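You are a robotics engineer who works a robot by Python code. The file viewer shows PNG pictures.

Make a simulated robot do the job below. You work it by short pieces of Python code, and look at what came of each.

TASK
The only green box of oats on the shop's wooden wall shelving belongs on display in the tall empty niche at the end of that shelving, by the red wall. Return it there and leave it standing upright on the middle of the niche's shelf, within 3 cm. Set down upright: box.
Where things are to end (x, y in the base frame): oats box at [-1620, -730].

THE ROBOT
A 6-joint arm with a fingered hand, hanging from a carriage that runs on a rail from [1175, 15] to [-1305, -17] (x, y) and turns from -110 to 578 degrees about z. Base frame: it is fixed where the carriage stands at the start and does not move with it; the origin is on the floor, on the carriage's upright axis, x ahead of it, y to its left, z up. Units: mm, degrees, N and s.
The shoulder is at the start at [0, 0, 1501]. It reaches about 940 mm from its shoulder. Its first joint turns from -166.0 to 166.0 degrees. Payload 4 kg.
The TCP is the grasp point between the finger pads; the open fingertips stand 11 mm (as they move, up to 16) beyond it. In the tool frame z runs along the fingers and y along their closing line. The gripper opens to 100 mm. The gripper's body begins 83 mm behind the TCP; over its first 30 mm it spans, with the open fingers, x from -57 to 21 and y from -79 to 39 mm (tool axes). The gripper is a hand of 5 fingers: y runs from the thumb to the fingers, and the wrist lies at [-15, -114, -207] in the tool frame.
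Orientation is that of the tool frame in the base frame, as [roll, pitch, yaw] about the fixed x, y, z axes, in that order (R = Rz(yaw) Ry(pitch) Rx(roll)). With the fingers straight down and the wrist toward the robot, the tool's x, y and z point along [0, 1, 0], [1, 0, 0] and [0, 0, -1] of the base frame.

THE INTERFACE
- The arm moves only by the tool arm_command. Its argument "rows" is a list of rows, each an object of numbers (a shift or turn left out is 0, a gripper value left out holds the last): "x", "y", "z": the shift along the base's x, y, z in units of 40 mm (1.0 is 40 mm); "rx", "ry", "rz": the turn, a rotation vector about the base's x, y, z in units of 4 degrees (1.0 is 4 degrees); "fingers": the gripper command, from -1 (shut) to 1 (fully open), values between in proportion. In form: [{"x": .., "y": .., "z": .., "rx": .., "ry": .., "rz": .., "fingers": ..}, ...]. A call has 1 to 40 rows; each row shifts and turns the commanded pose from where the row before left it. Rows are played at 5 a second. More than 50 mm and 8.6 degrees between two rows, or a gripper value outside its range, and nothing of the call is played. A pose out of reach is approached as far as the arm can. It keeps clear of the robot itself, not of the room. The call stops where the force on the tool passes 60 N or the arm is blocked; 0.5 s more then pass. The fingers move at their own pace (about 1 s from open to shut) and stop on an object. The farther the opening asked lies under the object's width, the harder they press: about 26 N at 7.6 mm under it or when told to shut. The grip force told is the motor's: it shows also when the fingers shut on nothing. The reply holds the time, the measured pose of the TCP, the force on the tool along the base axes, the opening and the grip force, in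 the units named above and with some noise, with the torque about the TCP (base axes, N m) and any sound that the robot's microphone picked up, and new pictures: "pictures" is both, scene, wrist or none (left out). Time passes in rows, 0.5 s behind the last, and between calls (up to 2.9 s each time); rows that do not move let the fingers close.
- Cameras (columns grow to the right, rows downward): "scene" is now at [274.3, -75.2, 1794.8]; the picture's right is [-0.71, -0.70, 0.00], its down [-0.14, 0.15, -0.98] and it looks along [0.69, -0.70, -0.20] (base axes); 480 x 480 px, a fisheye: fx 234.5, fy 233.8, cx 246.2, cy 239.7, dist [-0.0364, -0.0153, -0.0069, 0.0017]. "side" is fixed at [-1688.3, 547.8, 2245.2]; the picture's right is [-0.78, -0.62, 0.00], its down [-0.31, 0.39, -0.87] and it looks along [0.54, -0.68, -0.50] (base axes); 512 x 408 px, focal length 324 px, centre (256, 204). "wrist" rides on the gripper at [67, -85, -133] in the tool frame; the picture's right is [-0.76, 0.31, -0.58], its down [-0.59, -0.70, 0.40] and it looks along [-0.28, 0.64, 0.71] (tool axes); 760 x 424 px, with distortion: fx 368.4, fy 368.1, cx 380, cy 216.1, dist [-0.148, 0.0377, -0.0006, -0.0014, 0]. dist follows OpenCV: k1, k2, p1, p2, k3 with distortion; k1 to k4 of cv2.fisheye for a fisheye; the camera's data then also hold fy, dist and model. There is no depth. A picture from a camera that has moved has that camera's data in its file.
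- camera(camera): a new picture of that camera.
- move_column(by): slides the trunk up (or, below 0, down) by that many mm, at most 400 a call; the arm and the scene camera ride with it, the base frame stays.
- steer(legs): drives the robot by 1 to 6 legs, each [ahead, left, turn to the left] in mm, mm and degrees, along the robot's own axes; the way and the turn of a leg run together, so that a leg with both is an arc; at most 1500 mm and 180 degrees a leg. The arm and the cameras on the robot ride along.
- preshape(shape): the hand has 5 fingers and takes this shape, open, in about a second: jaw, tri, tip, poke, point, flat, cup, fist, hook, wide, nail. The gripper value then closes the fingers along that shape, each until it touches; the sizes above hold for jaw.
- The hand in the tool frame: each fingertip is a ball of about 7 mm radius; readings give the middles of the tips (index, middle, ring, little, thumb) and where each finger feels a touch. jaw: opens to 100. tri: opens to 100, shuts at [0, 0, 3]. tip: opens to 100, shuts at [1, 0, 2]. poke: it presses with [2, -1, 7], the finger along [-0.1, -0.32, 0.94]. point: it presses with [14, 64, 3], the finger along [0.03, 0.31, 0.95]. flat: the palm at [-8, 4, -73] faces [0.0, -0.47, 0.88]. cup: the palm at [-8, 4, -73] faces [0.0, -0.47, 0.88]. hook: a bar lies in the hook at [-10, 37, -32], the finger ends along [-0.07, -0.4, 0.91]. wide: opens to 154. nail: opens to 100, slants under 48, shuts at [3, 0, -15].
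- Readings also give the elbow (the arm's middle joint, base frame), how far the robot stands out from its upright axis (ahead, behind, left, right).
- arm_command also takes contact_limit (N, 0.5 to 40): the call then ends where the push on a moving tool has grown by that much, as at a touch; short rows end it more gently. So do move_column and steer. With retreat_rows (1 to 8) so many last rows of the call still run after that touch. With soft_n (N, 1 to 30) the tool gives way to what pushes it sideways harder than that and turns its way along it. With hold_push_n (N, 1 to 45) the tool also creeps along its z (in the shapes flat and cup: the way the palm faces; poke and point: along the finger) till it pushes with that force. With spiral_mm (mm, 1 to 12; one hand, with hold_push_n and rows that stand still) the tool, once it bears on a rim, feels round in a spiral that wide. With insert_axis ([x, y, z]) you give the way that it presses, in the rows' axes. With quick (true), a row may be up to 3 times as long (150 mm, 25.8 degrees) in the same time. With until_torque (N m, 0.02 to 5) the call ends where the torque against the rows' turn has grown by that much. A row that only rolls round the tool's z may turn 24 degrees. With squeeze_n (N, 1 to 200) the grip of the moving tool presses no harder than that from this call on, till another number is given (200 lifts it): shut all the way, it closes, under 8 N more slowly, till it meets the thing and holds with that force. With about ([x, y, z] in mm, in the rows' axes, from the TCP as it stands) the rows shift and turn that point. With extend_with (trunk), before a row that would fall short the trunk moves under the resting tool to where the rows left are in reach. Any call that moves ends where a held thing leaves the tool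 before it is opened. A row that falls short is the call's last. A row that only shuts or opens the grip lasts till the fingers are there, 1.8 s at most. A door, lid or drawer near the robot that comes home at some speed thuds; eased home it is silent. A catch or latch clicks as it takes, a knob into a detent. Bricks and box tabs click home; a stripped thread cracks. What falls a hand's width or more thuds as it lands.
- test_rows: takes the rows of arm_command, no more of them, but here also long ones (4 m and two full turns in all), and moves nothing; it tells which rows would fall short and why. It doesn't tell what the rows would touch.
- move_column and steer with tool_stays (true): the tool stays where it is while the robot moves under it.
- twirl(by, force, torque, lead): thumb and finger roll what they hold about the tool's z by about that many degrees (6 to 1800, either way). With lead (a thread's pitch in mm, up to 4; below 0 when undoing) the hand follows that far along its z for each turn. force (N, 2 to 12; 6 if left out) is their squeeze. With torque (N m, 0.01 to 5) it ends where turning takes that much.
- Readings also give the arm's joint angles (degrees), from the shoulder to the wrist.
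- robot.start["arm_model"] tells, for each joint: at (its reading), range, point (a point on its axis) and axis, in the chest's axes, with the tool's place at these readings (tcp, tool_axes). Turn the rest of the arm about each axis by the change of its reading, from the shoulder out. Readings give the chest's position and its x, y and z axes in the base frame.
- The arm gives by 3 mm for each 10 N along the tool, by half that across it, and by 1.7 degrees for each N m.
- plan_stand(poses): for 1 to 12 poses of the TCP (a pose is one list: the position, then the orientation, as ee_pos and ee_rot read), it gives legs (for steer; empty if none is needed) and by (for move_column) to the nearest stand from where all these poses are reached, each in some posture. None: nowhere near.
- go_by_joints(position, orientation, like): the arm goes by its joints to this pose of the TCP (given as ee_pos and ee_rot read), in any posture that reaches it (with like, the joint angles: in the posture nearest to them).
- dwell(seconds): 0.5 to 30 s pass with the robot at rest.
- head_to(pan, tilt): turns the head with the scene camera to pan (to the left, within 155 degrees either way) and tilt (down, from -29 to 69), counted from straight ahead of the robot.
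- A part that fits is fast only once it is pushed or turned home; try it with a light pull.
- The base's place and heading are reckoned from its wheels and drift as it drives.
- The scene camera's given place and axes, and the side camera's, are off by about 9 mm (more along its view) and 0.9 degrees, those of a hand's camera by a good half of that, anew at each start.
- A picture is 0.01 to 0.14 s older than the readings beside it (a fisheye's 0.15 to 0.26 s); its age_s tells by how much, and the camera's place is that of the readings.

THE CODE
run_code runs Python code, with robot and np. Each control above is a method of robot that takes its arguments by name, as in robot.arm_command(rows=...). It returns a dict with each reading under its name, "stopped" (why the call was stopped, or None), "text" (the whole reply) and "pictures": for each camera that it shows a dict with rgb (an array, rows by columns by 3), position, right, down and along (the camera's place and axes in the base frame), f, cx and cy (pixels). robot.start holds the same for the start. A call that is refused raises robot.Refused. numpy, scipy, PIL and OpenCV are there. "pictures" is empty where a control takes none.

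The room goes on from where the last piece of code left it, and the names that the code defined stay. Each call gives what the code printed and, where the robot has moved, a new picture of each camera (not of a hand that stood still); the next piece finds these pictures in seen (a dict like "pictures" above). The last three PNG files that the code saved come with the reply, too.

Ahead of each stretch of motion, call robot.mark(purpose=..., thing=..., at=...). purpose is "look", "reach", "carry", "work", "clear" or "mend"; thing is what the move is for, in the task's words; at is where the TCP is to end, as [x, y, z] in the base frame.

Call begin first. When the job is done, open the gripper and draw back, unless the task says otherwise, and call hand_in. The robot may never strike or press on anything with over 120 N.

Request:
begin()

```text
The code runs in /workdir/runs/start0.
time: 0.0
ee_pos: [372.7, -238.0, 981.5]
ee_rot: [-180.0, 0.1, 90.0]
force: [1.1, 0.8, 0.1]
torque: [-0.02, -0.01, -0.01]
gripper_width: 100.1
grip_force: 0.0
shape: jaw
fingertips: [[6.5, 54.6, 0.4], [-11.2, 57.6, 4.7], [-27.6, 56.9, -0.3], [-42.6, 53.2, -21.5], [0.2, -57.7, 3.0]]
joint angles: [56.6, 9.1, 0.0, 99.8, -83.6, -59.7, 32.1]
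elbow: [51.1, -79.0, 1141.8]
trunk travel left (down, up): [-454.0, 146.0]
robot x, y, heading: [1.2, -0.5, 0.2]
stands out: [444.0, 98.0, 98.0, 347.0]
chest position: [-0.3, 1.3, 1501.7]
chest axes: [[1.0, 0.0, 0.0], [0.0, 1.0, 0.0], [0.0, 0.0, 1.0]]
head pan, tilt: [-45.4, 11.8]
at 0 s; pictures: scene, wrist, side
```

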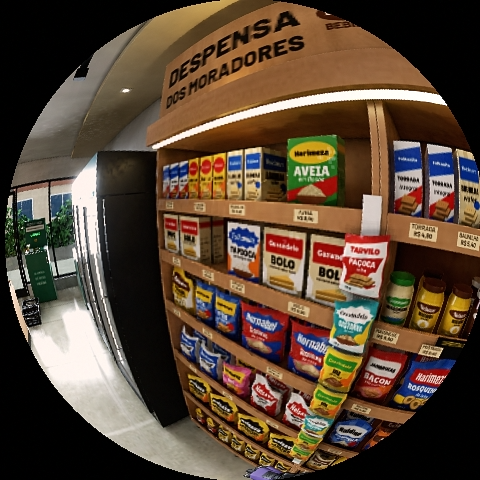

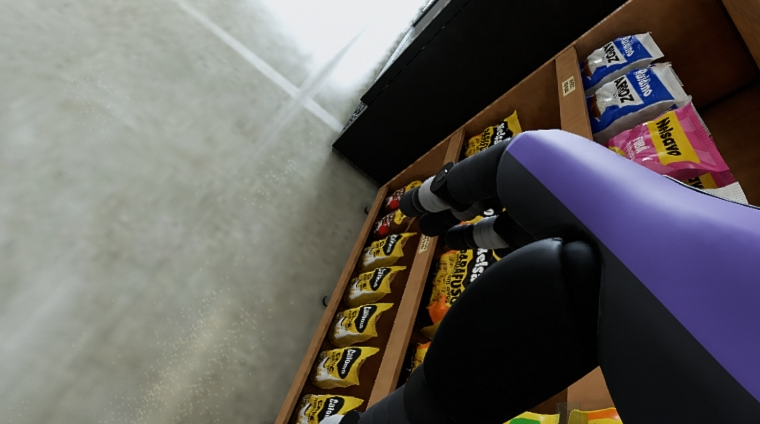

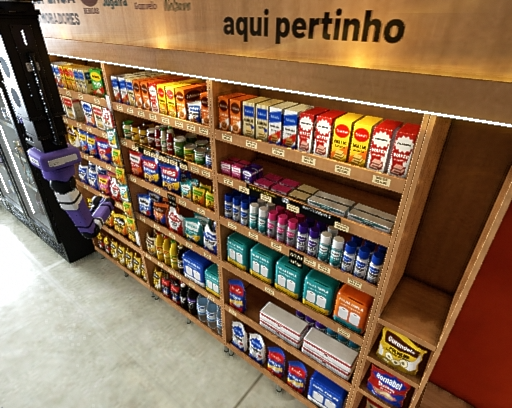

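```python
import pprint, os
s=robot.start
for k,v in s.items():
    if k not in('pictures',): print(k, v)
for k,p in s['pictures'].items():
    print(k,{a:b for a,b in p.items() if a!='rgb'})
from PIL import Image
def save(name,rgb,box=None,sc=2):
    im=Image.fromarray(rgb)
    if box: im=im.crop(box)
    im=im.resize((int(im.width*sc),int(im.height*sc)),Image.BICUBIC)
    im.save(name)
save('a.png',s['pictures']['scene']['rgb'],sc=2.5)
save('b.png',s['pictures']['side']['rgb'],sc=2.5)
print(os.getcwd(),os.listdir('.'))
print([m for m in dir(robot) if not m.startswith('_')])
```

```text
stopped None
text time: 0.0
ee_pos: [372.7, -238.0, 981.5]
ee_rot: [-180.0, 0.1, 90.0]
force: [1.1, 0.8, 0.1]
torque: [-0.02, -0.01, -0.01]
gripper_width: 100.1
grip_force: 0.0
shape: jaw
fingertips: [[6.5, 54.6, 0.4], [-11.2, 57.6, 4.7], [-27.6, 56.9, -0.3], [-42.6, 53.2, -21.5], [0.2, -57.7, 3.0]]
joint angles: [56.6, 9.1, 0.0, 99.8, -83.6, -59.7, 32.1]
elbow: [51.1, -79.0, 1141.8]
trunk travel left (down, up): [-454.0, 146.0]
robot x, y, heading: [1.2, -0.5, 0.2]
stands out: [444.0, 98.0, 98.0, 347.0]
chest position: [-0.3, 1.3, 1501.7]
chest axes: [[1.0, 0.0, 0.0], [0.0, 1.0, 0.0], [0.0, 0.0, 1.0]]
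head pan, tilt: [-45.4, 11.8]
time 0.0
ee_pos [372.7, -238.0, 981.5]
ee_rot [-180.0, 0.1, 90.0]
force [1.1, 0.8, 0.1]
torque [-0.02, -0.01, -0.01]
gripper_width 100.1
grip_force 0.0
shape jaw
fingertips [[6.5, 54.6, 0.4], [-11.2, 57.6, 4.7], [-27.6, 56.9, -0.3], [-42.6, 53.2, -21.5], [0.2, -57.7, 3.0]]
joint angles [56.6, 9.1, 0.0, 99.8, -83.6, -59.7, 32.1]
elbow [51.1, -79.0, 1141.8]
trunk travel left (down, up) [-454.0, 146.0]
robot x, y, heading [1.2, -0.5, 0.2]
stands out [444.0, 98.0, 98.0, 347.0]
chest position [-0.3, 1.3, 1501.7]
chest axes [[1.0, 0.0, 0.0], [0.0, 1.0, 0.0], [0.0, 0.0, 1.0]]
head pan, tilt [-45.4, 11.8]
arm_model {'at': [56.62, 9.05, 0.0, 99.78, -83.62, -59.7, 32.15], 'range': [[-164.0, 164.0], [-66.0, 124.0], [0.0, 0.0], [2.0, 147.0], [-84.0, 84.0], [-115.0, 115.0], [-172.0, 172.0]], 'point': [[0.0, 0.0, 102.8], [0.0, 0.0, 0.0], [9.6, -14.6, -109.9], [52.5, -79.7, -360.6], [189.2, -287.1, -315.5], [258.5, -251.3, -312.7], [300.6, -251.4, -368.7]], 'axis': [[0.0, 0.0, -1.0], [-0.835, -0.5502, 0.0], [0.0, 0.0, 0.0], [-0.835, -0.5502, 0.0], [0.1776, -0.2695, -0.9465], [0.4248, -0.8466, 0.3207], [0.6011, -0.0011, -0.7991]], 'slides': [False, False, False, False, False, False, False], 'tcp': [372.6, -236.6, -519.8], 'tool_axes': [[0.0005, 1.0, -0.001], [1.0, -0.0005, -0.0008], [-0.0008, -0.001, -1.0]]}
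scene {'position': array([ 274.3,  -75.2, 1794.8]), 'right': array([-0.7115, -0.7027,  0.    ]), 'down': array([-0.1434,  0.1452, -0.979 ]), 'along': array([ 0.6879, -0.6965, -0.2041]), 'f': 234.5, 'cx': 246.2, 'cy': 239.7, 'fy': 233.8, 'dist': array([-0.0364, -0.0153, -0.0069,  0.0017]), 'model': 'fisheye', 'age_s': 0.229}
wrist {'position': array([ 287.7, -170.1, 1114.4]), 'right': array([ 0.3068, -0.7569,  0.577 ]), 'down': array([-0.7035, -0.5887, -0.3981]), 'along': array([ 0.6411, -0.2837, -0.7131]), 'f': 368.4, 'cx': 380.0, 'cy': 216.1, 'fy': 368.1, 'dist': array([-0.148 ,  0.0377, -0.0006, -0.0014,  0.    ]), 'model': 'radial', 'age_s': 0.094}
side {'position': array([-1688.3,   547.8,  2245.2]), 'right': array([-0.783, -0.622,  0.   ]), 'down': array([-0.3118,  0.3926, -0.8652]), 'along': array([ 0.5382, -0.6775, -0.5014]), 'f': 324.2, 'cx': 256.0, 'cy': 204.0, 'age_s': 0.099}
/workdir/runs/start0 ['now.json', '.link', '.new', 'a.png', '.mark', '.shown', 'printed.txt', 'pics', 'b.png']
['Refused', 'start']
at 0 s; pictures: a.png, b.png
```

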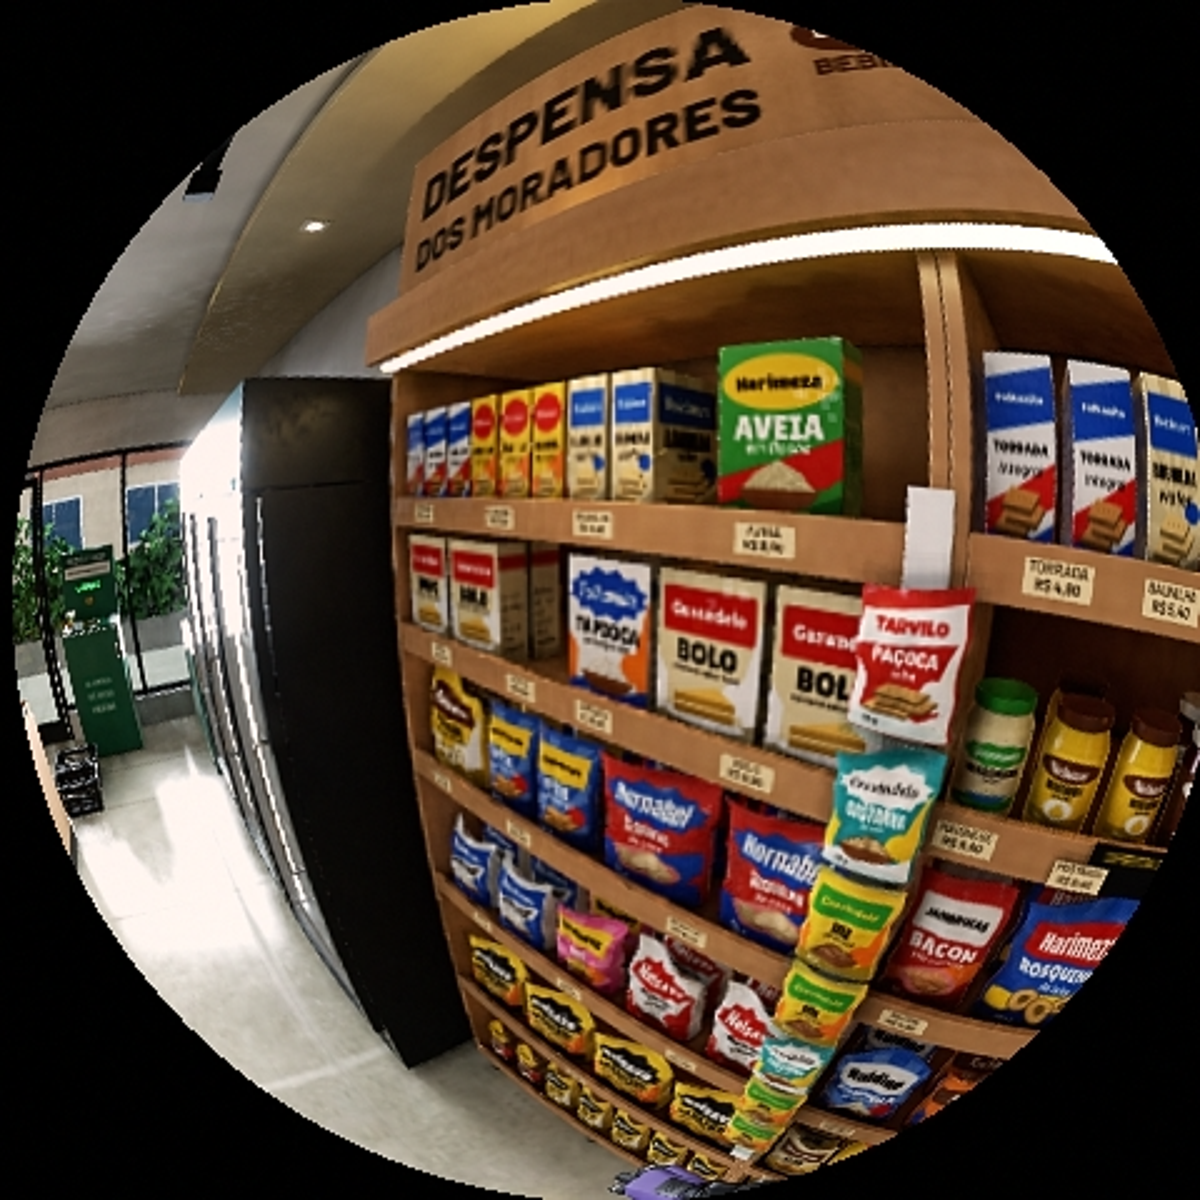

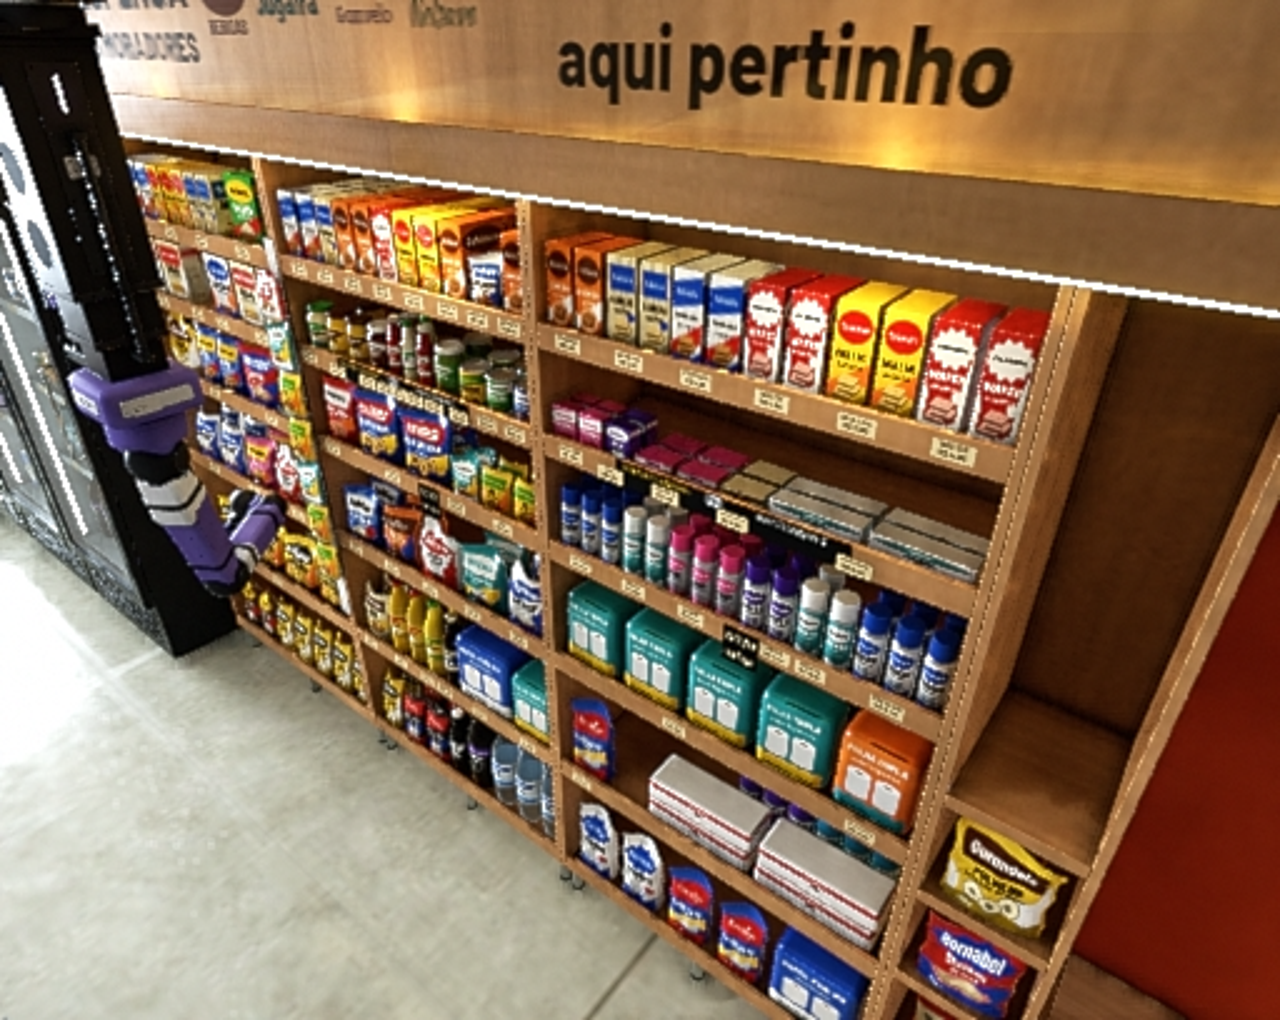

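```python
import cv2
from scipy.spatial.transform import Rotation as Rot
from PIL import ImageDraw
def KD(p):
    return np.array([[p['f'],0,p['cx']],[0,p.get('fy',p['f']),p['cy']],[0,0,1.]]), (np.array(p['dist'],float) if 'dist' in p else None)
def Rc(p): return np.array([p['right'],p['down'],p['along']]).T
def ray(p,u,v):
    K,D=KD(p); pt=np.array([[[u,v]]],float)
    if p.get('model')=='fisheye':
        x=(u-K[0,2])/K[0,0]; y=(v-K[1,2])/K[1,1]; td=np.hypot(x,y); t=td
        for i in range(30):
            t=td/(1+D[0]*t**2+D[1]*t**4+D[2]*t**6+D[3]*t**8)
        d=np.array([np.sin(t)*x/td,np.sin(t)*y/td,np.cos(t)])
    else:
        if D is None: n=np.array([(u-K[0,2])/K[0,0],(v-K[1,2])/K[1,1]])
        else: n=cv2.undistortPointsIter(pt,K,D,None,None,(3,100,1e-9))[0,0]
        d=np.array([n[0],n[1],1.])
    d=Rc(p)@d
    return np.array(p['position'],float), d/np.linalg.norm(d)
def proj(p,P):
    K,D=KD(p); P=np.atleast_2d(np.array(P,float)); c=(P-np.array(p['position']))@Rc(p)
    if p.get('model')=='fisheye':
        r=np.hypot(c[:,0],c[:,1]); t=np.arctan2(r,c[:,2]); td=t*(1+D[0]*t**2+D[1]*t**4+D[2]*t**6+D[3]*t**8)
        return np.c_[K[0,0]*td*c[:,0]/r+K[0,2],K[1,1]*td*c[:,1]/r+K[1,2]]
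    return cv2.projectPoints(c,np.zeros(3),np.zeros(3),K,D if D is not None else np.zeros(5))[0][:,0]
def tri(*rays):
    A=np.zeros((3,3));b=np.zeros(3)
    for o,d in rays:
        M=np.eye(3)-np.outer(d,d);A+=M;b+=M@o
    P=np.linalg.solve(A,b)
    return P.round(1),[round(float(np.linalg.norm(np.cross(P-o,d))),1) for o,d in rays]
def hit(r,ax,val):
    o,d=r; return (o+d*(val-o[ax])/d[ax]).round(1)
def avg(cam,n=6):
    ps=[robot.camera(camera=cam)['pictures'][cam] for i in range(n)]
    p=dict(ps[-1]); p['rgb']=np.mean([q['rgb'].astype(float) for q in ps],0).round().astype(np.uint8); return p
def zoom(name,p,box,sc,pts=None,step=10,gamma=1.0):
    rgb=p['rgb'] if isinstance(p,dict) else p
    if gamma!=1: rgb=(255*(rgb/255.)**gamma).astype(np.uint8)
    im=Image.fromarray(rgb).crop(box); im=im.resize((int(im.width*sc),int(im.height*sc)),Image.BICUBIC)
    d=ImageDraw.Draw(im)
    for u in range((box[0]+step-1)//step*step,box[2],step):
        x=(u-box[0]+.5)*sc; d.line([x,0,x,8],fill=(0,255,255)); d.text((x+2,8),str(u),fill=(0,255,255))
    for v in range((box[1]+step-1)//step*step,box[3],step):
        y=(v-box[1]+.5)*sc; d.line([0,y,8,y],fill=(0,255,255)); d.text((10,y-4),str(v),fill=(0,255,255))
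    if pts is not None:
        for u,v in pts:
            x=(u-box[0]+.5)*sc;y=(v-box[1]+.5)*sc; d.ellipse([x-2,y-2,x+2,y+2],fill=(255,0,255))
    im.save(name)
S0=avg('scene'); D0=avg('side')
zoom('a.png',S0,(250,110,410,250),7)
zoom('b.png',D0,(50,45,140,135),11)
zoom('c.png',D0,(350,230,490,390),7)
```

```text
at 0 s; pictures: a.png, b.png, c.png
```

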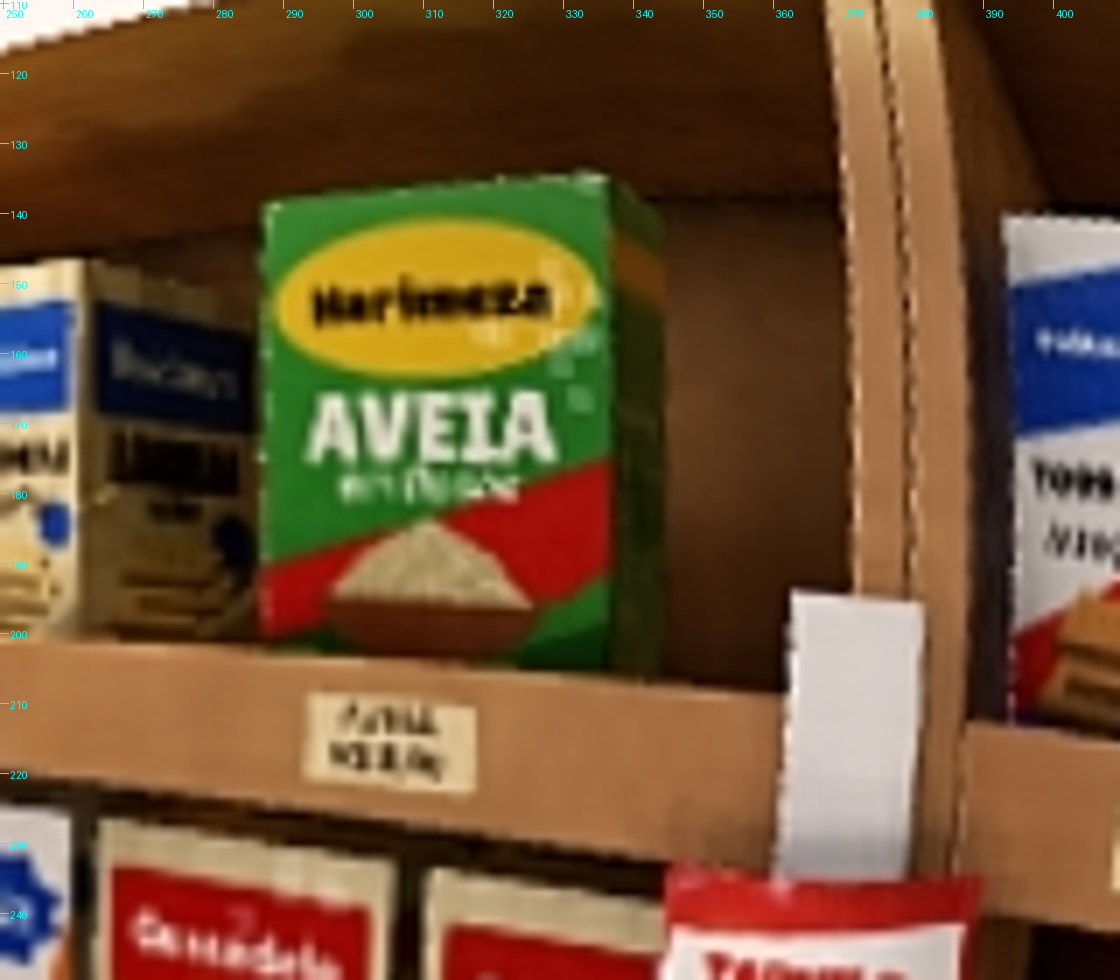

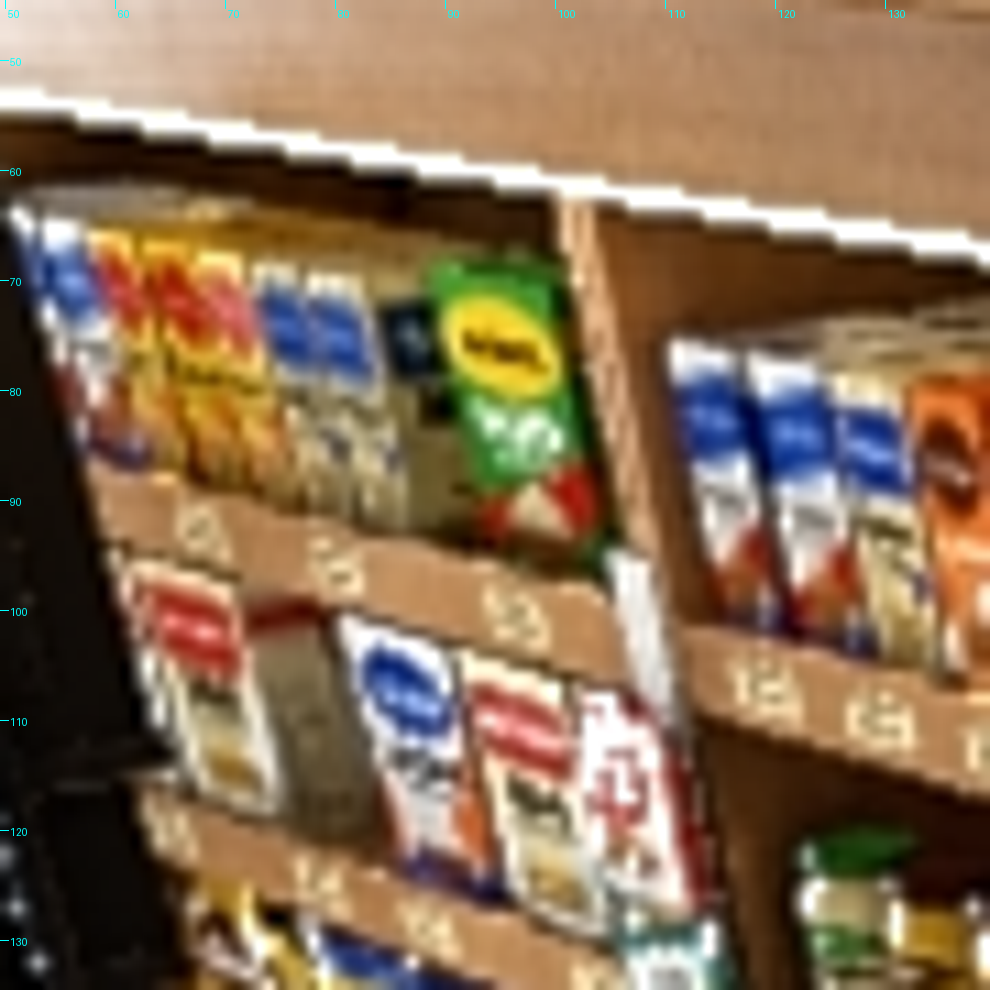

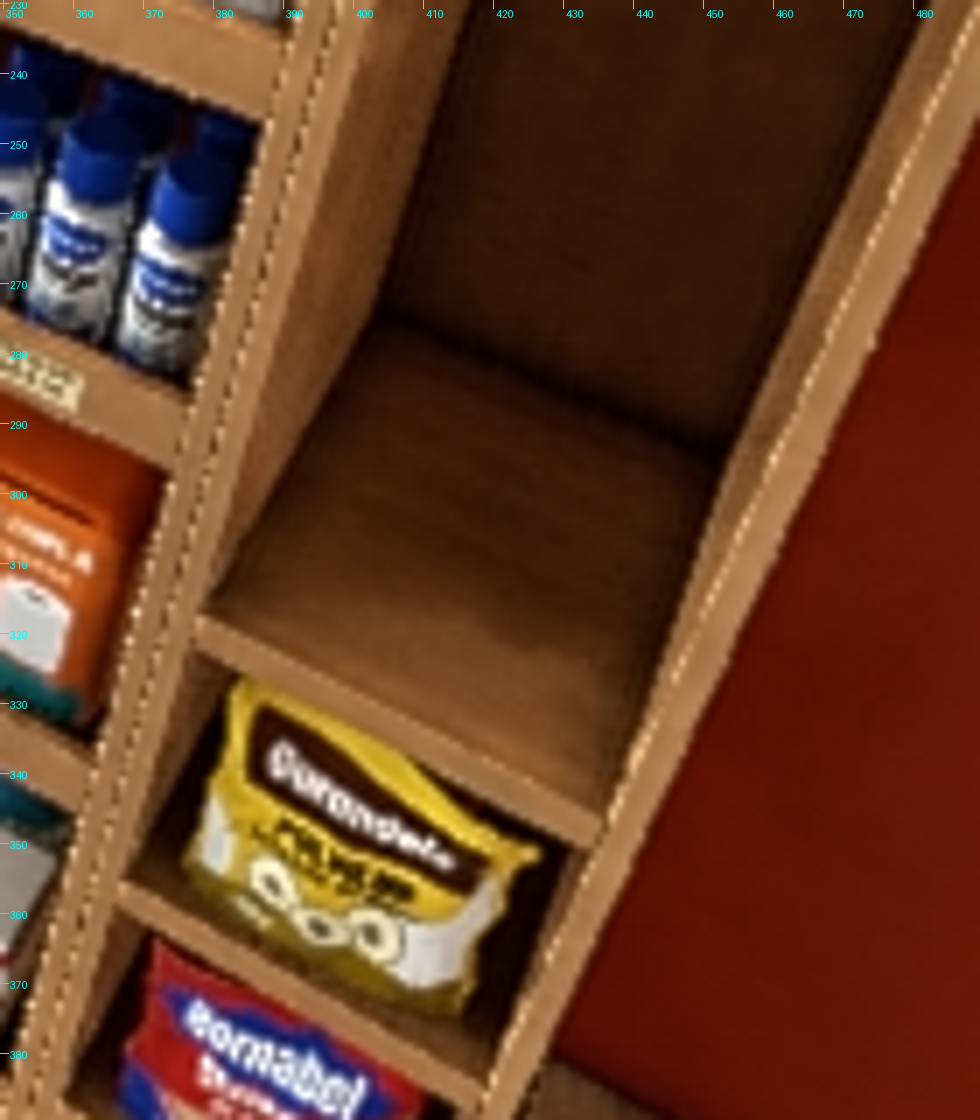

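```python
pairs={'boxTL':((287,138.5),(88.5,68.3)),'boxTR':((336.5,134.5),(99.5,69)),'logo':((311.5,152),(95,75.8)),'tag':((305.3,215.5),(96.3,100.7)),
'stripTL':((362.7,194),(104.8,94.3)),'stripTR':((381.5,195.8),(108.3,95.3)),'torrTL':((393,140.5),(110.5,75.3)),'bolo tapioca TL':((227.5,222),(80.3,100.5))}
for k,(a,b) in pairs.items(): print(k,tri(ray(S0,*a),ray(D0,*b)))
for z in (800,850,900,950,1000):
    print(z,[hit(ray(D0,*q),2,z) for q in [(378.5,317),(436,347),(403.5,275),(452.5,295)]])
```

```text
boxTL (array([ 622.1, -575. , 1942.1]), [3.9, 3.9])
boxTR (array([ 484.8, -579.7, 1944.9]), [7.8, 7.8])
logo (array([ 548.2, -570.5, 1900.7]), [5.7, 5.7])
tag (array([ 541.8, -534.3, 1748.3]), [4.9, 4.9])
stripTL (array([ 408. , -534.5, 1805.3]), [6.2, 6.2])
stripTR (array([ 367.3, -534.6, 1804.6]), [5.9, 5.9])
torrTL (array([ 343.7, -565.9, 1923.1]), [5.6, 5.6])
bolo tapioca TL (array([ 842.5, -563.1, 1702.9]), [5.6, 5.6])
800 [array([-1447.7,  -848.3,   800. ]), array([-1744. ,  -842.8,   800. ]), array([-1450.5, -1281.5,   800. ]), array([-1734.7, -1285.9,   800. ])]
850 [array([-1456.1,  -800. ,   850. ]), array([-1742.1,  -794.7,   850. ]), array([-1458.7, -1218.2,   850. ]), array([-1733.1, -1222.4,   850. ])]
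900 [array([-1464.4,  -751.7,   900. ]), array([-1740.2,  -746.6,   900. ]), array([-1467. , -1154.9,   900. ]), array([-1731.5, -1159. ,   900. ])]
950 [array([-1472.7,  -703.4,   950. ]), array([-1738.3,  -698.5,   950. ]), array([-1475.2, -1091.7,   950. ]), array([-1729.9, -1095.5,   950. ])]
1000 [array([-1481. ,  -655.1,  1000. ]), array([-1736.3,  -650.4,  1000. ]), array([-1483.4, -1028.4,  1000. ]), array([-1728.3, -1032.1,  1000. ])]
at 0 s; pictures: none, as the robot has not moved
```

```python
from scipy.optimize import least_squares
AM=s['arm_model']; q0=np.array(AM['at']); AX=np.array(AM['axis']); PT=np.array(AM['point']); RG=np.array(AM['range'])
T0=np.eye(4); T0[:3,:3]=np.array(AM['tool_axes']).T; T0[:3,3]=AM['tcp']
def fk(q,all=False):
    T=np.eye(4); pts=[]
    for i in range(7):
        pts.append(T[:3,:3]@PT[i]+T[:3,3])
        if i==2: continue
        R=Rot.from_rotvec(AX[i]/np.linalg.norm(AX[i])*np.radians(q[i]-q0[i])).as_matrix()
        M=np.eye(4);M[:3,:3]=R;M[:3,3]=PT[i]-R@PT[i]; T=T@M
    T=T@T0
    return (T,np.array(pts)) if all else T
idx=[0,1,3,4,5,6]
def ik(P,R,seed):
    def f(x):
        q=np.zeros(7);q[idx]=x;T=fk(q)
        return np.r_[T[:3,3]-P,200*Rot.from_matrix(T[:3,:3]@R.T).as_rotvec()]
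    x0=np.clip(np.array(seed)[idx],RG[idx,0]+.1,RG[idx,1]-.1)
    r=least_squares(f,x0,bounds=(RG[idx,0],RG[idx,1]))
    q=np.zeros(7);q[idx]=r.x
    return q,np.linalg.norm(r.fun)
def iks(P,R,n=14):
    rng=np.random.default_rng(0);out=[]
    for i in range(n):
        q,e=ik(P,R,rng.uniform(RG[:,0],RG[:,1]+1e-6))
        if e<1 and not any(np.abs(q-o).max()<3 for o in out): out.append(q)
    return out
Rg=np.array([[0,0,1],[-1,0,0],[0,-1,0]],float).T
print(Rot.from_matrix(Rg).as_euler('xyz',degrees=True))
np.set_printoptions(suppress=True,precision=1,linewidth=160)
print('wrist pts in tool',[(T0[:3,:3].T@(PT[i]-T0[:3,3])).round() for i in (4,5,6)])
for cx in (400,550,700,850):
  for cz in (1501,1640):
    for P in ([555,-600,1870],[555,-440,1900]):
        print(cx,cz,P,[q.round() for q in iks(np.array(P)-[cx,0,cz],Rg)])
for cz in (1501,1640):
    for P in ([-1620,-730,1210],[-1620,-450,1250]):
        print('niche',cz,P,[q.round() for q in iks(np.array(P)-[-1300,-17,cz],Rg)])
```

```text
[ 90. -90.   0.]
wrist pts in tool [array([ -51., -184., -204.]), array([ -15., -114., -207.]), array([ -15.,  -72., -151.])]
400 1501 [555, -600, 1870] []
400 1501 [555, -440, 1900] []
400 1640 [555, -600, 1870] []
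400 1640 [555, -440, 1900] []
550 1501 [555, -600, 1870] []
550 1501 [555, -440, 1900] []
550 1640 [555, -600, 1870] []
550 1640 [555, -440, 1900] []
700 1501 [555, -600, 1870] [array([ 106.,   99.,    0.,   84.,  -83., -111.,  172.])]
700 1501 [555, -440, 1900] []
700 1640 [555, -600, 1870] [array([ 106.,   76.,    0.,  108.,  -79., -112.,  168.])]
700 1640 [555, -440, 1900] []
850 1501 [555, -600, 1870] [array([105.,  98.,   0.,  76.,  76., -67.,  15.])]
850 1501 [555, -440, 1900] [array([ 127.,   94.,    0.,  105.,    1., -109.,   89.])]
850 1640 [555, -600, 1870] [array([104.,  77.,   0.,  99.,  81., -67.,  10.])]
850 1640 [555, -440, 1900] [array([ 127.,   72.,    0.,  127.,    1., -109.,   89.])]
niche 1501 [-1620, -730, 1210] [array([110.,  30.,   0.,  66.,  17.,  -6.,  88.])]
niche 1501 [-1620, -450, 1250] [array([134.,  -7.,   0., 122.,  -8., -25.,  94.])]
niche 1640 [-1620, -730, 1210] []
niche 1640 [-1620, -450, 1250] [array([134.,  -9.,   0., 100.,  -7.,  -1.,  90.])]
at 0 s; pictures: none, as the robot has not moved
```

```python
def marg(q): return np.minimum(q-RG[:,0],RG[:,1]-q)[idx].min()
for cz in (1501,1640):
  for cx in (800,900,1000,1100):
    print(cz,cx)
    for P in ([555,-610,1870],[555,-520,1900],[555,-420,1900],[555,-420,1600]):
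        print('   ',P,[(q.round(),round(marg(q))) for q in iks(np.array(P)-[cx,12,cz],Rg,10)])
Rf=np.array([[0,0,-1],[1,0,0],[0,-1,0]],float).T
print('flipped')
for cz in (1640,):
  for cx in (0,100,200,300):
    print(cz,cx)
    for P in ([555,-610,1850],[555,-520,1880],[555,-420,1880]):
        print('   ',P,[(q.round(),round(marg(q))) for q in iks(np.array(P)-[cx,2,cz],Rf,10)])
for P in ([-1620,-730,1210],[-1620,-450,1250]):
        print('niche',P,[q.round() for q in iks(np.array(P)-[-1300,-17,1501],Rf)])
```

```text
1501 800
    [555, -610, 1870] [(array([ 97.,  99.,   0.,  74.,  79., -60.,  13.]), 5)]
    [555, -520, 1900] [(array([ 119.,   95.,    0.,   95.,  -36., -103.,  126.]), 12)]
    [555, -420, 1900] []
    [555, -420, 1600] [(array([ 124.,   44.,    0.,  147.,  -14., -101.,  104.]), 0)]
1501 900
    [555, -610, 1870] [(array([112.,  95.,   0.,  72.,  50., -70.,  42.]), 29)]
    [555, -520, 1900] [(array([127.,  93.,   0.,  88.,  -7., -91.,  97.]), 24)]
    [555, -420, 1900] [(array([ 132.,   94.,    0.,  101.,   17., -105.,   73.]), 10)]
    [555, -420, 1600] [(array([128.,  46.,   0., 136.,  33., -92.,  57.]), 11)]
1501 1000
    [555, -610, 1870] [(array([129.,  95.,   0.,  62.,  -6., -67.,  96.]), 29)]
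    [555, -520, 1900] [(array([143., 100.,   0.,  67., -53., -70., 142.]), 21)]
    [555, -420, 1900] []
    [555, -420, 1600] [(array([157.,  56.,   0., 118., -81., -60., 169.]), 3)]
1501 1100
    [555, -610, 1870] [(array([138., 108.,   0.,  27., -15., -44., 101.]), 16)]
    [555, -520, 1900] [(array([148., 105.,   0.,  45., -37., -54., 122.]), 16)]
    [555, -420, 1900] [(array([161., 104.,   0.,  56., -63., -52., 147.]), 3)]
    [555, -420, 1600] [(array([160.,  58.,   0.,  99., -59., -50., 142.]), 4)]
1640 800
    [555, -610, 1870] [(array([ 97.,  78.,   0.,  98.,  82., -60.,   9.]), 2)]
    [555, -520, 1900] [(array([ 119.,   74.,    0.,  117.,  -36., -103.,  126.]), 12)]
    [555, -420, 1900] []
    [555, -420, 1600] []
1640 900
    [555, -610, 1870] [(array([112.,  74.,   0.,  93.,  50., -70.,  42.]), 34)]
    [555, -520, 1900] [(array([127.,  71.,   0., 109.,  -8., -91.,  98.]), 24)]
    [555, -420, 1900] [(array([ 131.,   72.,    0.,  122.,   18., -105.,   73.]), 10)]
    [555, -420, 1600] [(array([145.,  22.,   0., 137., -43., -63., 130.]), 10)]
1640 1000
    [555, -610, 1870] [(array([129.,  73.,   0.,  83.,  -6., -66.,  96.]), 35)]
    [555, -520, 1900] [(array([144.,  79.,   0.,  91., -60., -70., 149.]), 20)]
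    [555, -420, 1900] [(array([135.,  79.,   0., 104.,  69., -99.,  21.]), 15)]
    [555, -420, 1600] [(array([154.,  30.,   0., 121., -47., -51., 130.]), 10)]
1640 1100
    [555, -610, 1870] [(array([138.,  81.,   0.,  62., -19., -51., 105.]), 26)]
    [555, -520, 1900] [(array([149.,  82.,   0.,  73., -43., -57., 128.]), 15)]
    [555, -420, 1900] [(array([161.,  82.,   0.,  83., -69., -53., 155.]), 3)]
    [555, -420, 1600] [(array([159.,  38.,   0., 102., -44., -41., 123.]), 5)]
flipped
1640 0
    [555, -610, 1850] [(array([  40.,   83.,    0.,   60.,   21.,  -51., -107.]), 41)]
    [555, -520, 1880] [(array([  30.,   84.,    0.,   71.,   45.,  -56., -129.]), 39)]
    [555, -420, 1880] [(array([  17.,   84.,    0.,   80.,   69.,  -52., -154.]), 15)]
1640 100
    [555, -610, 1850] [(array([  48.,   75.,    0.,   82.,   12.,  -67., -101.]), 48)]
    [555, -520, 1880] [(array([  34.,   81.,    0.,   89.,   63.,  -69., -151.]), 21)]
    [555, -420, 1880] [(array([  43.,   81.,    0.,  102.,  -74., -100.,  -17.]), 10)]
1640 200
    [555, -610, 1850] [(array([ 66.,  75.,   0.,  93., -49., -72., -43.]), 35)]
    [555, -520, 1880] [(array([ 53.,  73.,   0., 108.,  -2., -91., -88.]), 24)]
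    [555, -420, 1880] [(array([  47.,   74.,    0.,  121.,  -22., -106.,  -68.]), 9)]
1640 300
    [555, -610, 1850] []
    [555, -520, 1880] [(array([  59.,   74.,    0.,  117.,   30., -103., -119.]), 12)]
    [555, -420, 1880] []
niche [-1620, -730, 1210] []
niche [-1620, -450, 1250] []
at 0 s; pictures: none, as the robot has not moved
```

```python
def jac(q):
    T=fk(q);J=[]
    for i in idx:
        d=q.copy();d[i]+=0.01;U=fk(d)
        J.append(np.r_[(U[:3,3]-T[:3,3])/300,Rot.from_matrix(U[:3,:3]@T[:3,:3].T).as_rotvec()]/np.radians(0.01))
    return np.array(J).T
def trace(path,R,c,seed,step=20,verbose=True):
    q=np.array(seed,float);out=[]
    for a,b in zip(path[:-1],path[1:]):
        a=np.array(a,float);b=np.array(b,float);n=max(1,int(np.linalg.norm(b-a)/step))
        for t in np.arange(0 if not out else 1,n+1)/n:
            P=a+(b-a)*t;q,e=ik(P-c,R,q);J=jac(q)
            out.append((P,q,e,np.linalg.det(J)))
            if verbose: print('  ',P.round(),q[idx].round(),round(e,1),round(np.linalg.det(J),2))
    return out
for c in ([880,12,1640],[930,12,1640],[980,12,1640],[930,12,1501]):
    print(c)
    q=iks(np.array([555,-610,1870])-c,Rg)[0]
    trace([[555,-610,1870],[555,-610,1900],[555,-460,1900]],Rg,np.array(c),q,step=25)
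```

```text
[880, 12, 1640]
   [ 555. -610. 1870.] [109.  75.  94.  60. -69.  32.] 0.0 -0.57
   [ 555. -610. 1900.] [108.  80.  90.  62. -69.  30.] 0.0 -0.58
   [ 555. -585. 1900.] [109.  81.  93.  73. -71.  18.] 0.0 -0.51
   [ 555. -560. 1900.] [110.  82.  97.  84. -73.   6.] 2.6 -0.43
   [ 555. -535. 1900.] [111.  80. 102.  84. -75.   5.] 13.9 -0.32
   [ 555. -510. 1900.] [113.  78. 107.  84. -77.   5.] 24.5 -0.22
   [ 555. -485. 1900.] [116.  76. 111.  84. -80.   5.] 34.4 -0.11
   [ 555. -460. 1900.] [ 128.   71.  120.    4. -101.   87.] 0.0 0.62
[930, 12, 1640]
   [ 555. -610. 1870.] [117.  72.  92.  31. -71.  60.] 0.0 -0.42
   [ 555. -610. 1900.] [117.  77.  88.  34. -72.  57.] 0.0 -0.41
   [ 555. -585. 1900.] [118.  76.  92.  41. -75.  50.] 0.0 -0.29
   [ 555. -560. 1900.] [117.  77.  95.  54. -78.  37.] 0.0 -0.23
   [ 555. -535. 1900.] [117.  81.  97.  75. -80.  15.] 0.0 -0.23
   [ 555. -510. 1900.] [119.  81. 100.  84. -83.   6.] 7.0 -0.15
   [ 555. -485. 1900.] [122.  80. 104.  84. -86.   6.] 16.6 -0.03
   [ 555. -460. 1900.] [130.  72. 113.  24. -96.  66.] 0.0 0.49
[980, 12, 1640]
   [ 555. -610. 1870.] [127.  72.  86.   1. -69.  89.] 0.0 -0.48
   [ 555. -610. 1900.] [127.  77.  83.   1. -70.  89.] 0.0 -0.44
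   [ 555. -585. 1900.] [130.  76.  88. -11. -73. 101.] 0.0 -0.31
   [ 555. -560. 1900.] [136.  76.  91. -33. -74. 122.] 0.0 -0.31
   [ 555. -535. 1900.] [140.  78.  92. -56. -74. 145.] 0.0 -0.4
   [ 555. -510. 1900.] [144.  81.  94. -73. -72. 162.] 0.0 -0.48
   [ 555. -485. 1900.] [147.  82.  96. -82. -69. 172.] 2.9 -0.52
   [ 555. -460. 1900.] [150.  80. 100. -82. -66. 172.] 13.2 -0.56
[930, 12, 1501]
   [ 555. -610. 1870.] [117.  94.  71.  33. -72.  58.] 0.0 -0.41
   [ 555. -610. 1900.] [118.  98.  65.  30. -71.  61.] 0.0 -0.4
   [ 555. -585. 1900.] [118.  98.  70.  36. -75.  55.] 0.0 -0.31
   [ 555. -560. 1900.] [118.  98.  73.  45. -78.  46.] 0.0 -0.26
   [ 555. -535. 1900.] [119. 100.  75.  59. -80.  32.] 0.0 -0.27
   [ 555. -510. 1900.] [119. 102.  76.  75. -82.  15.] 0.0 -0.3
   [ 555. -485. 1900.] [121. 103.  77.  84. -85.   6.] 6.2 -0.24
   [ 555. -460. 1900.] [124. 102.  81.  84. -89.   6.] 17.3 -0.11
at 0 s; pictures: none, as the robot has not moved
```

```python
W0=avg('wrist',4)
print('fridge floor corner',hit(ray(S0,164,426),2,0),hit(ray(D0,70,262),2,0), 'top', hit(ray(S0,98,151),0,1400))
print('strip bag',tri(ray(S0,366,262),ray(D0,106.5,116)))
print('lip top',hit(ray(S0,311,203.5),1,-537),'lip bottom',hit(ray(S0,311,226),1,-537))
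print('led',hit(ray(S0,311,96),1,-510),'div top',hit(ray(S0,370,102),1,-540))
robot.mark(purpose='reach',thing='green box of oats',at=[555,-600,1870])
r=robot.preshape(shape='wide')
print(r['text'])
```

```text
fridge floor corner [1447.8 -288.1    0. ] [1499.4 -309.     0. ] top [1400.  -241.6 2024.6]
strip bag (array([ 378.5, -495.8, 1680.2]), [5.1, 5.1])
lip top [ 528.2 -537.  1771.5] lip bottom [ 526.2 -537.  1720.9]
led [ 505.9 -510.  2016.1] div top [ 378.8 -540.  1998. ]
time: 0.9
ee_pos: [372.7, -238.0, 981.6]
ee_rot: [-180.0, 0.1, 90.0]
force: [0.6, -0.2, 1.0]
torque: [0.0, -0.02, -0.02]
gripper_width: 152.4
grip_force: 0.2
shape: wide
fingertips: [[5.7, 81.1, -20.1], [-11.0, 82.7, -13.8], [-28.4, 80.2, -16.3], [-46.2, 73.0, -38.7], [-0.6, -83.5, -12.6]]
joint angles: [56.6, 9.1, 0.0, 99.8, -83.6, -59.7, 32.1]
elbow: [50.0, -80.2, 1142.8]
trunk travel left (down, up): [-454.0, 146.0]
robot x, y, heading: [1.2, -0.5, 0.2]
stands out: [464.0, 98.0, 98.0, 347.0]
chest position: [-0.3, 1.3, 1501.7]
chest axes: [[1.0, 0.0, 0.0], [0.0, 1.0, 0.0], [0.0, 0.0, 1.0]]
head pan, tilt: [-45.4, 11.8]
at 1 s; pictures: scene, wrist, side
```

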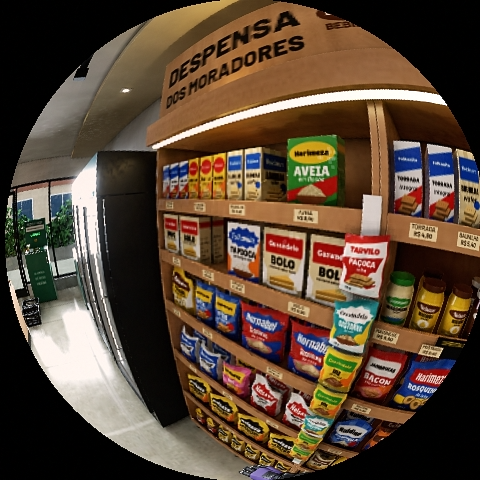

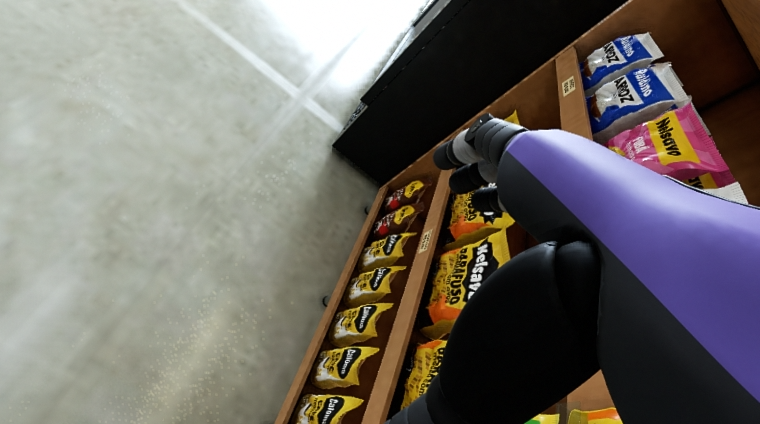

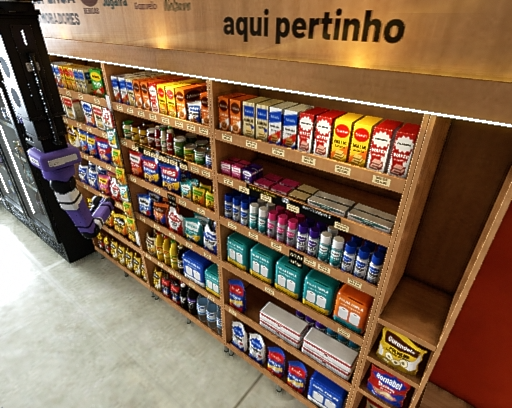

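```python
def pose(r):
    return np.array(r['ee_pos'],float),Rot.from_euler('xyz',r['ee_rot'],degrees=True).as_matrix()
W1=avg('wrist',4); r1=r
P,R=pose(s); t0=np.array(s['fingertips'])@R.T+P
P,R=pose(r); t1=np.array(r['fingertips'])@R.T+P
print(proj(W0,t0),proj(W1,t1))
zoom('a.png',W0,(380,100,580,300),5,proj(W0,t0),gamma=.5)
zoom('b.png',W1,(380,100,580,300),5,proj(W1,t1),gamma=.5)
zoom('c.png',W0,(280,224,640,424),3,proj(W0,t0),gamma=.5,step=20)
print(R.T@(W1['position']-P),R.T@Rc(W1))
```

```text
[[402.6 199.7]
 [422.  217.9]
 [447.7 231.9]
 [492.4 238.1]
 [330.4 412.6]] [[438.7 153.1]
 [452.2 175.1]
 [474.8 194. ]
 [524.  204.4]
 [325.3 492.3]]
[  67.7  -85.  -133. ] [[-0.8 -0.6 -0.3]
 [ 0.3 -0.7  0.6]
 [-0.6  0.4  0.7]]
at 1 s; pictures: a.png, b.png, c.png
```

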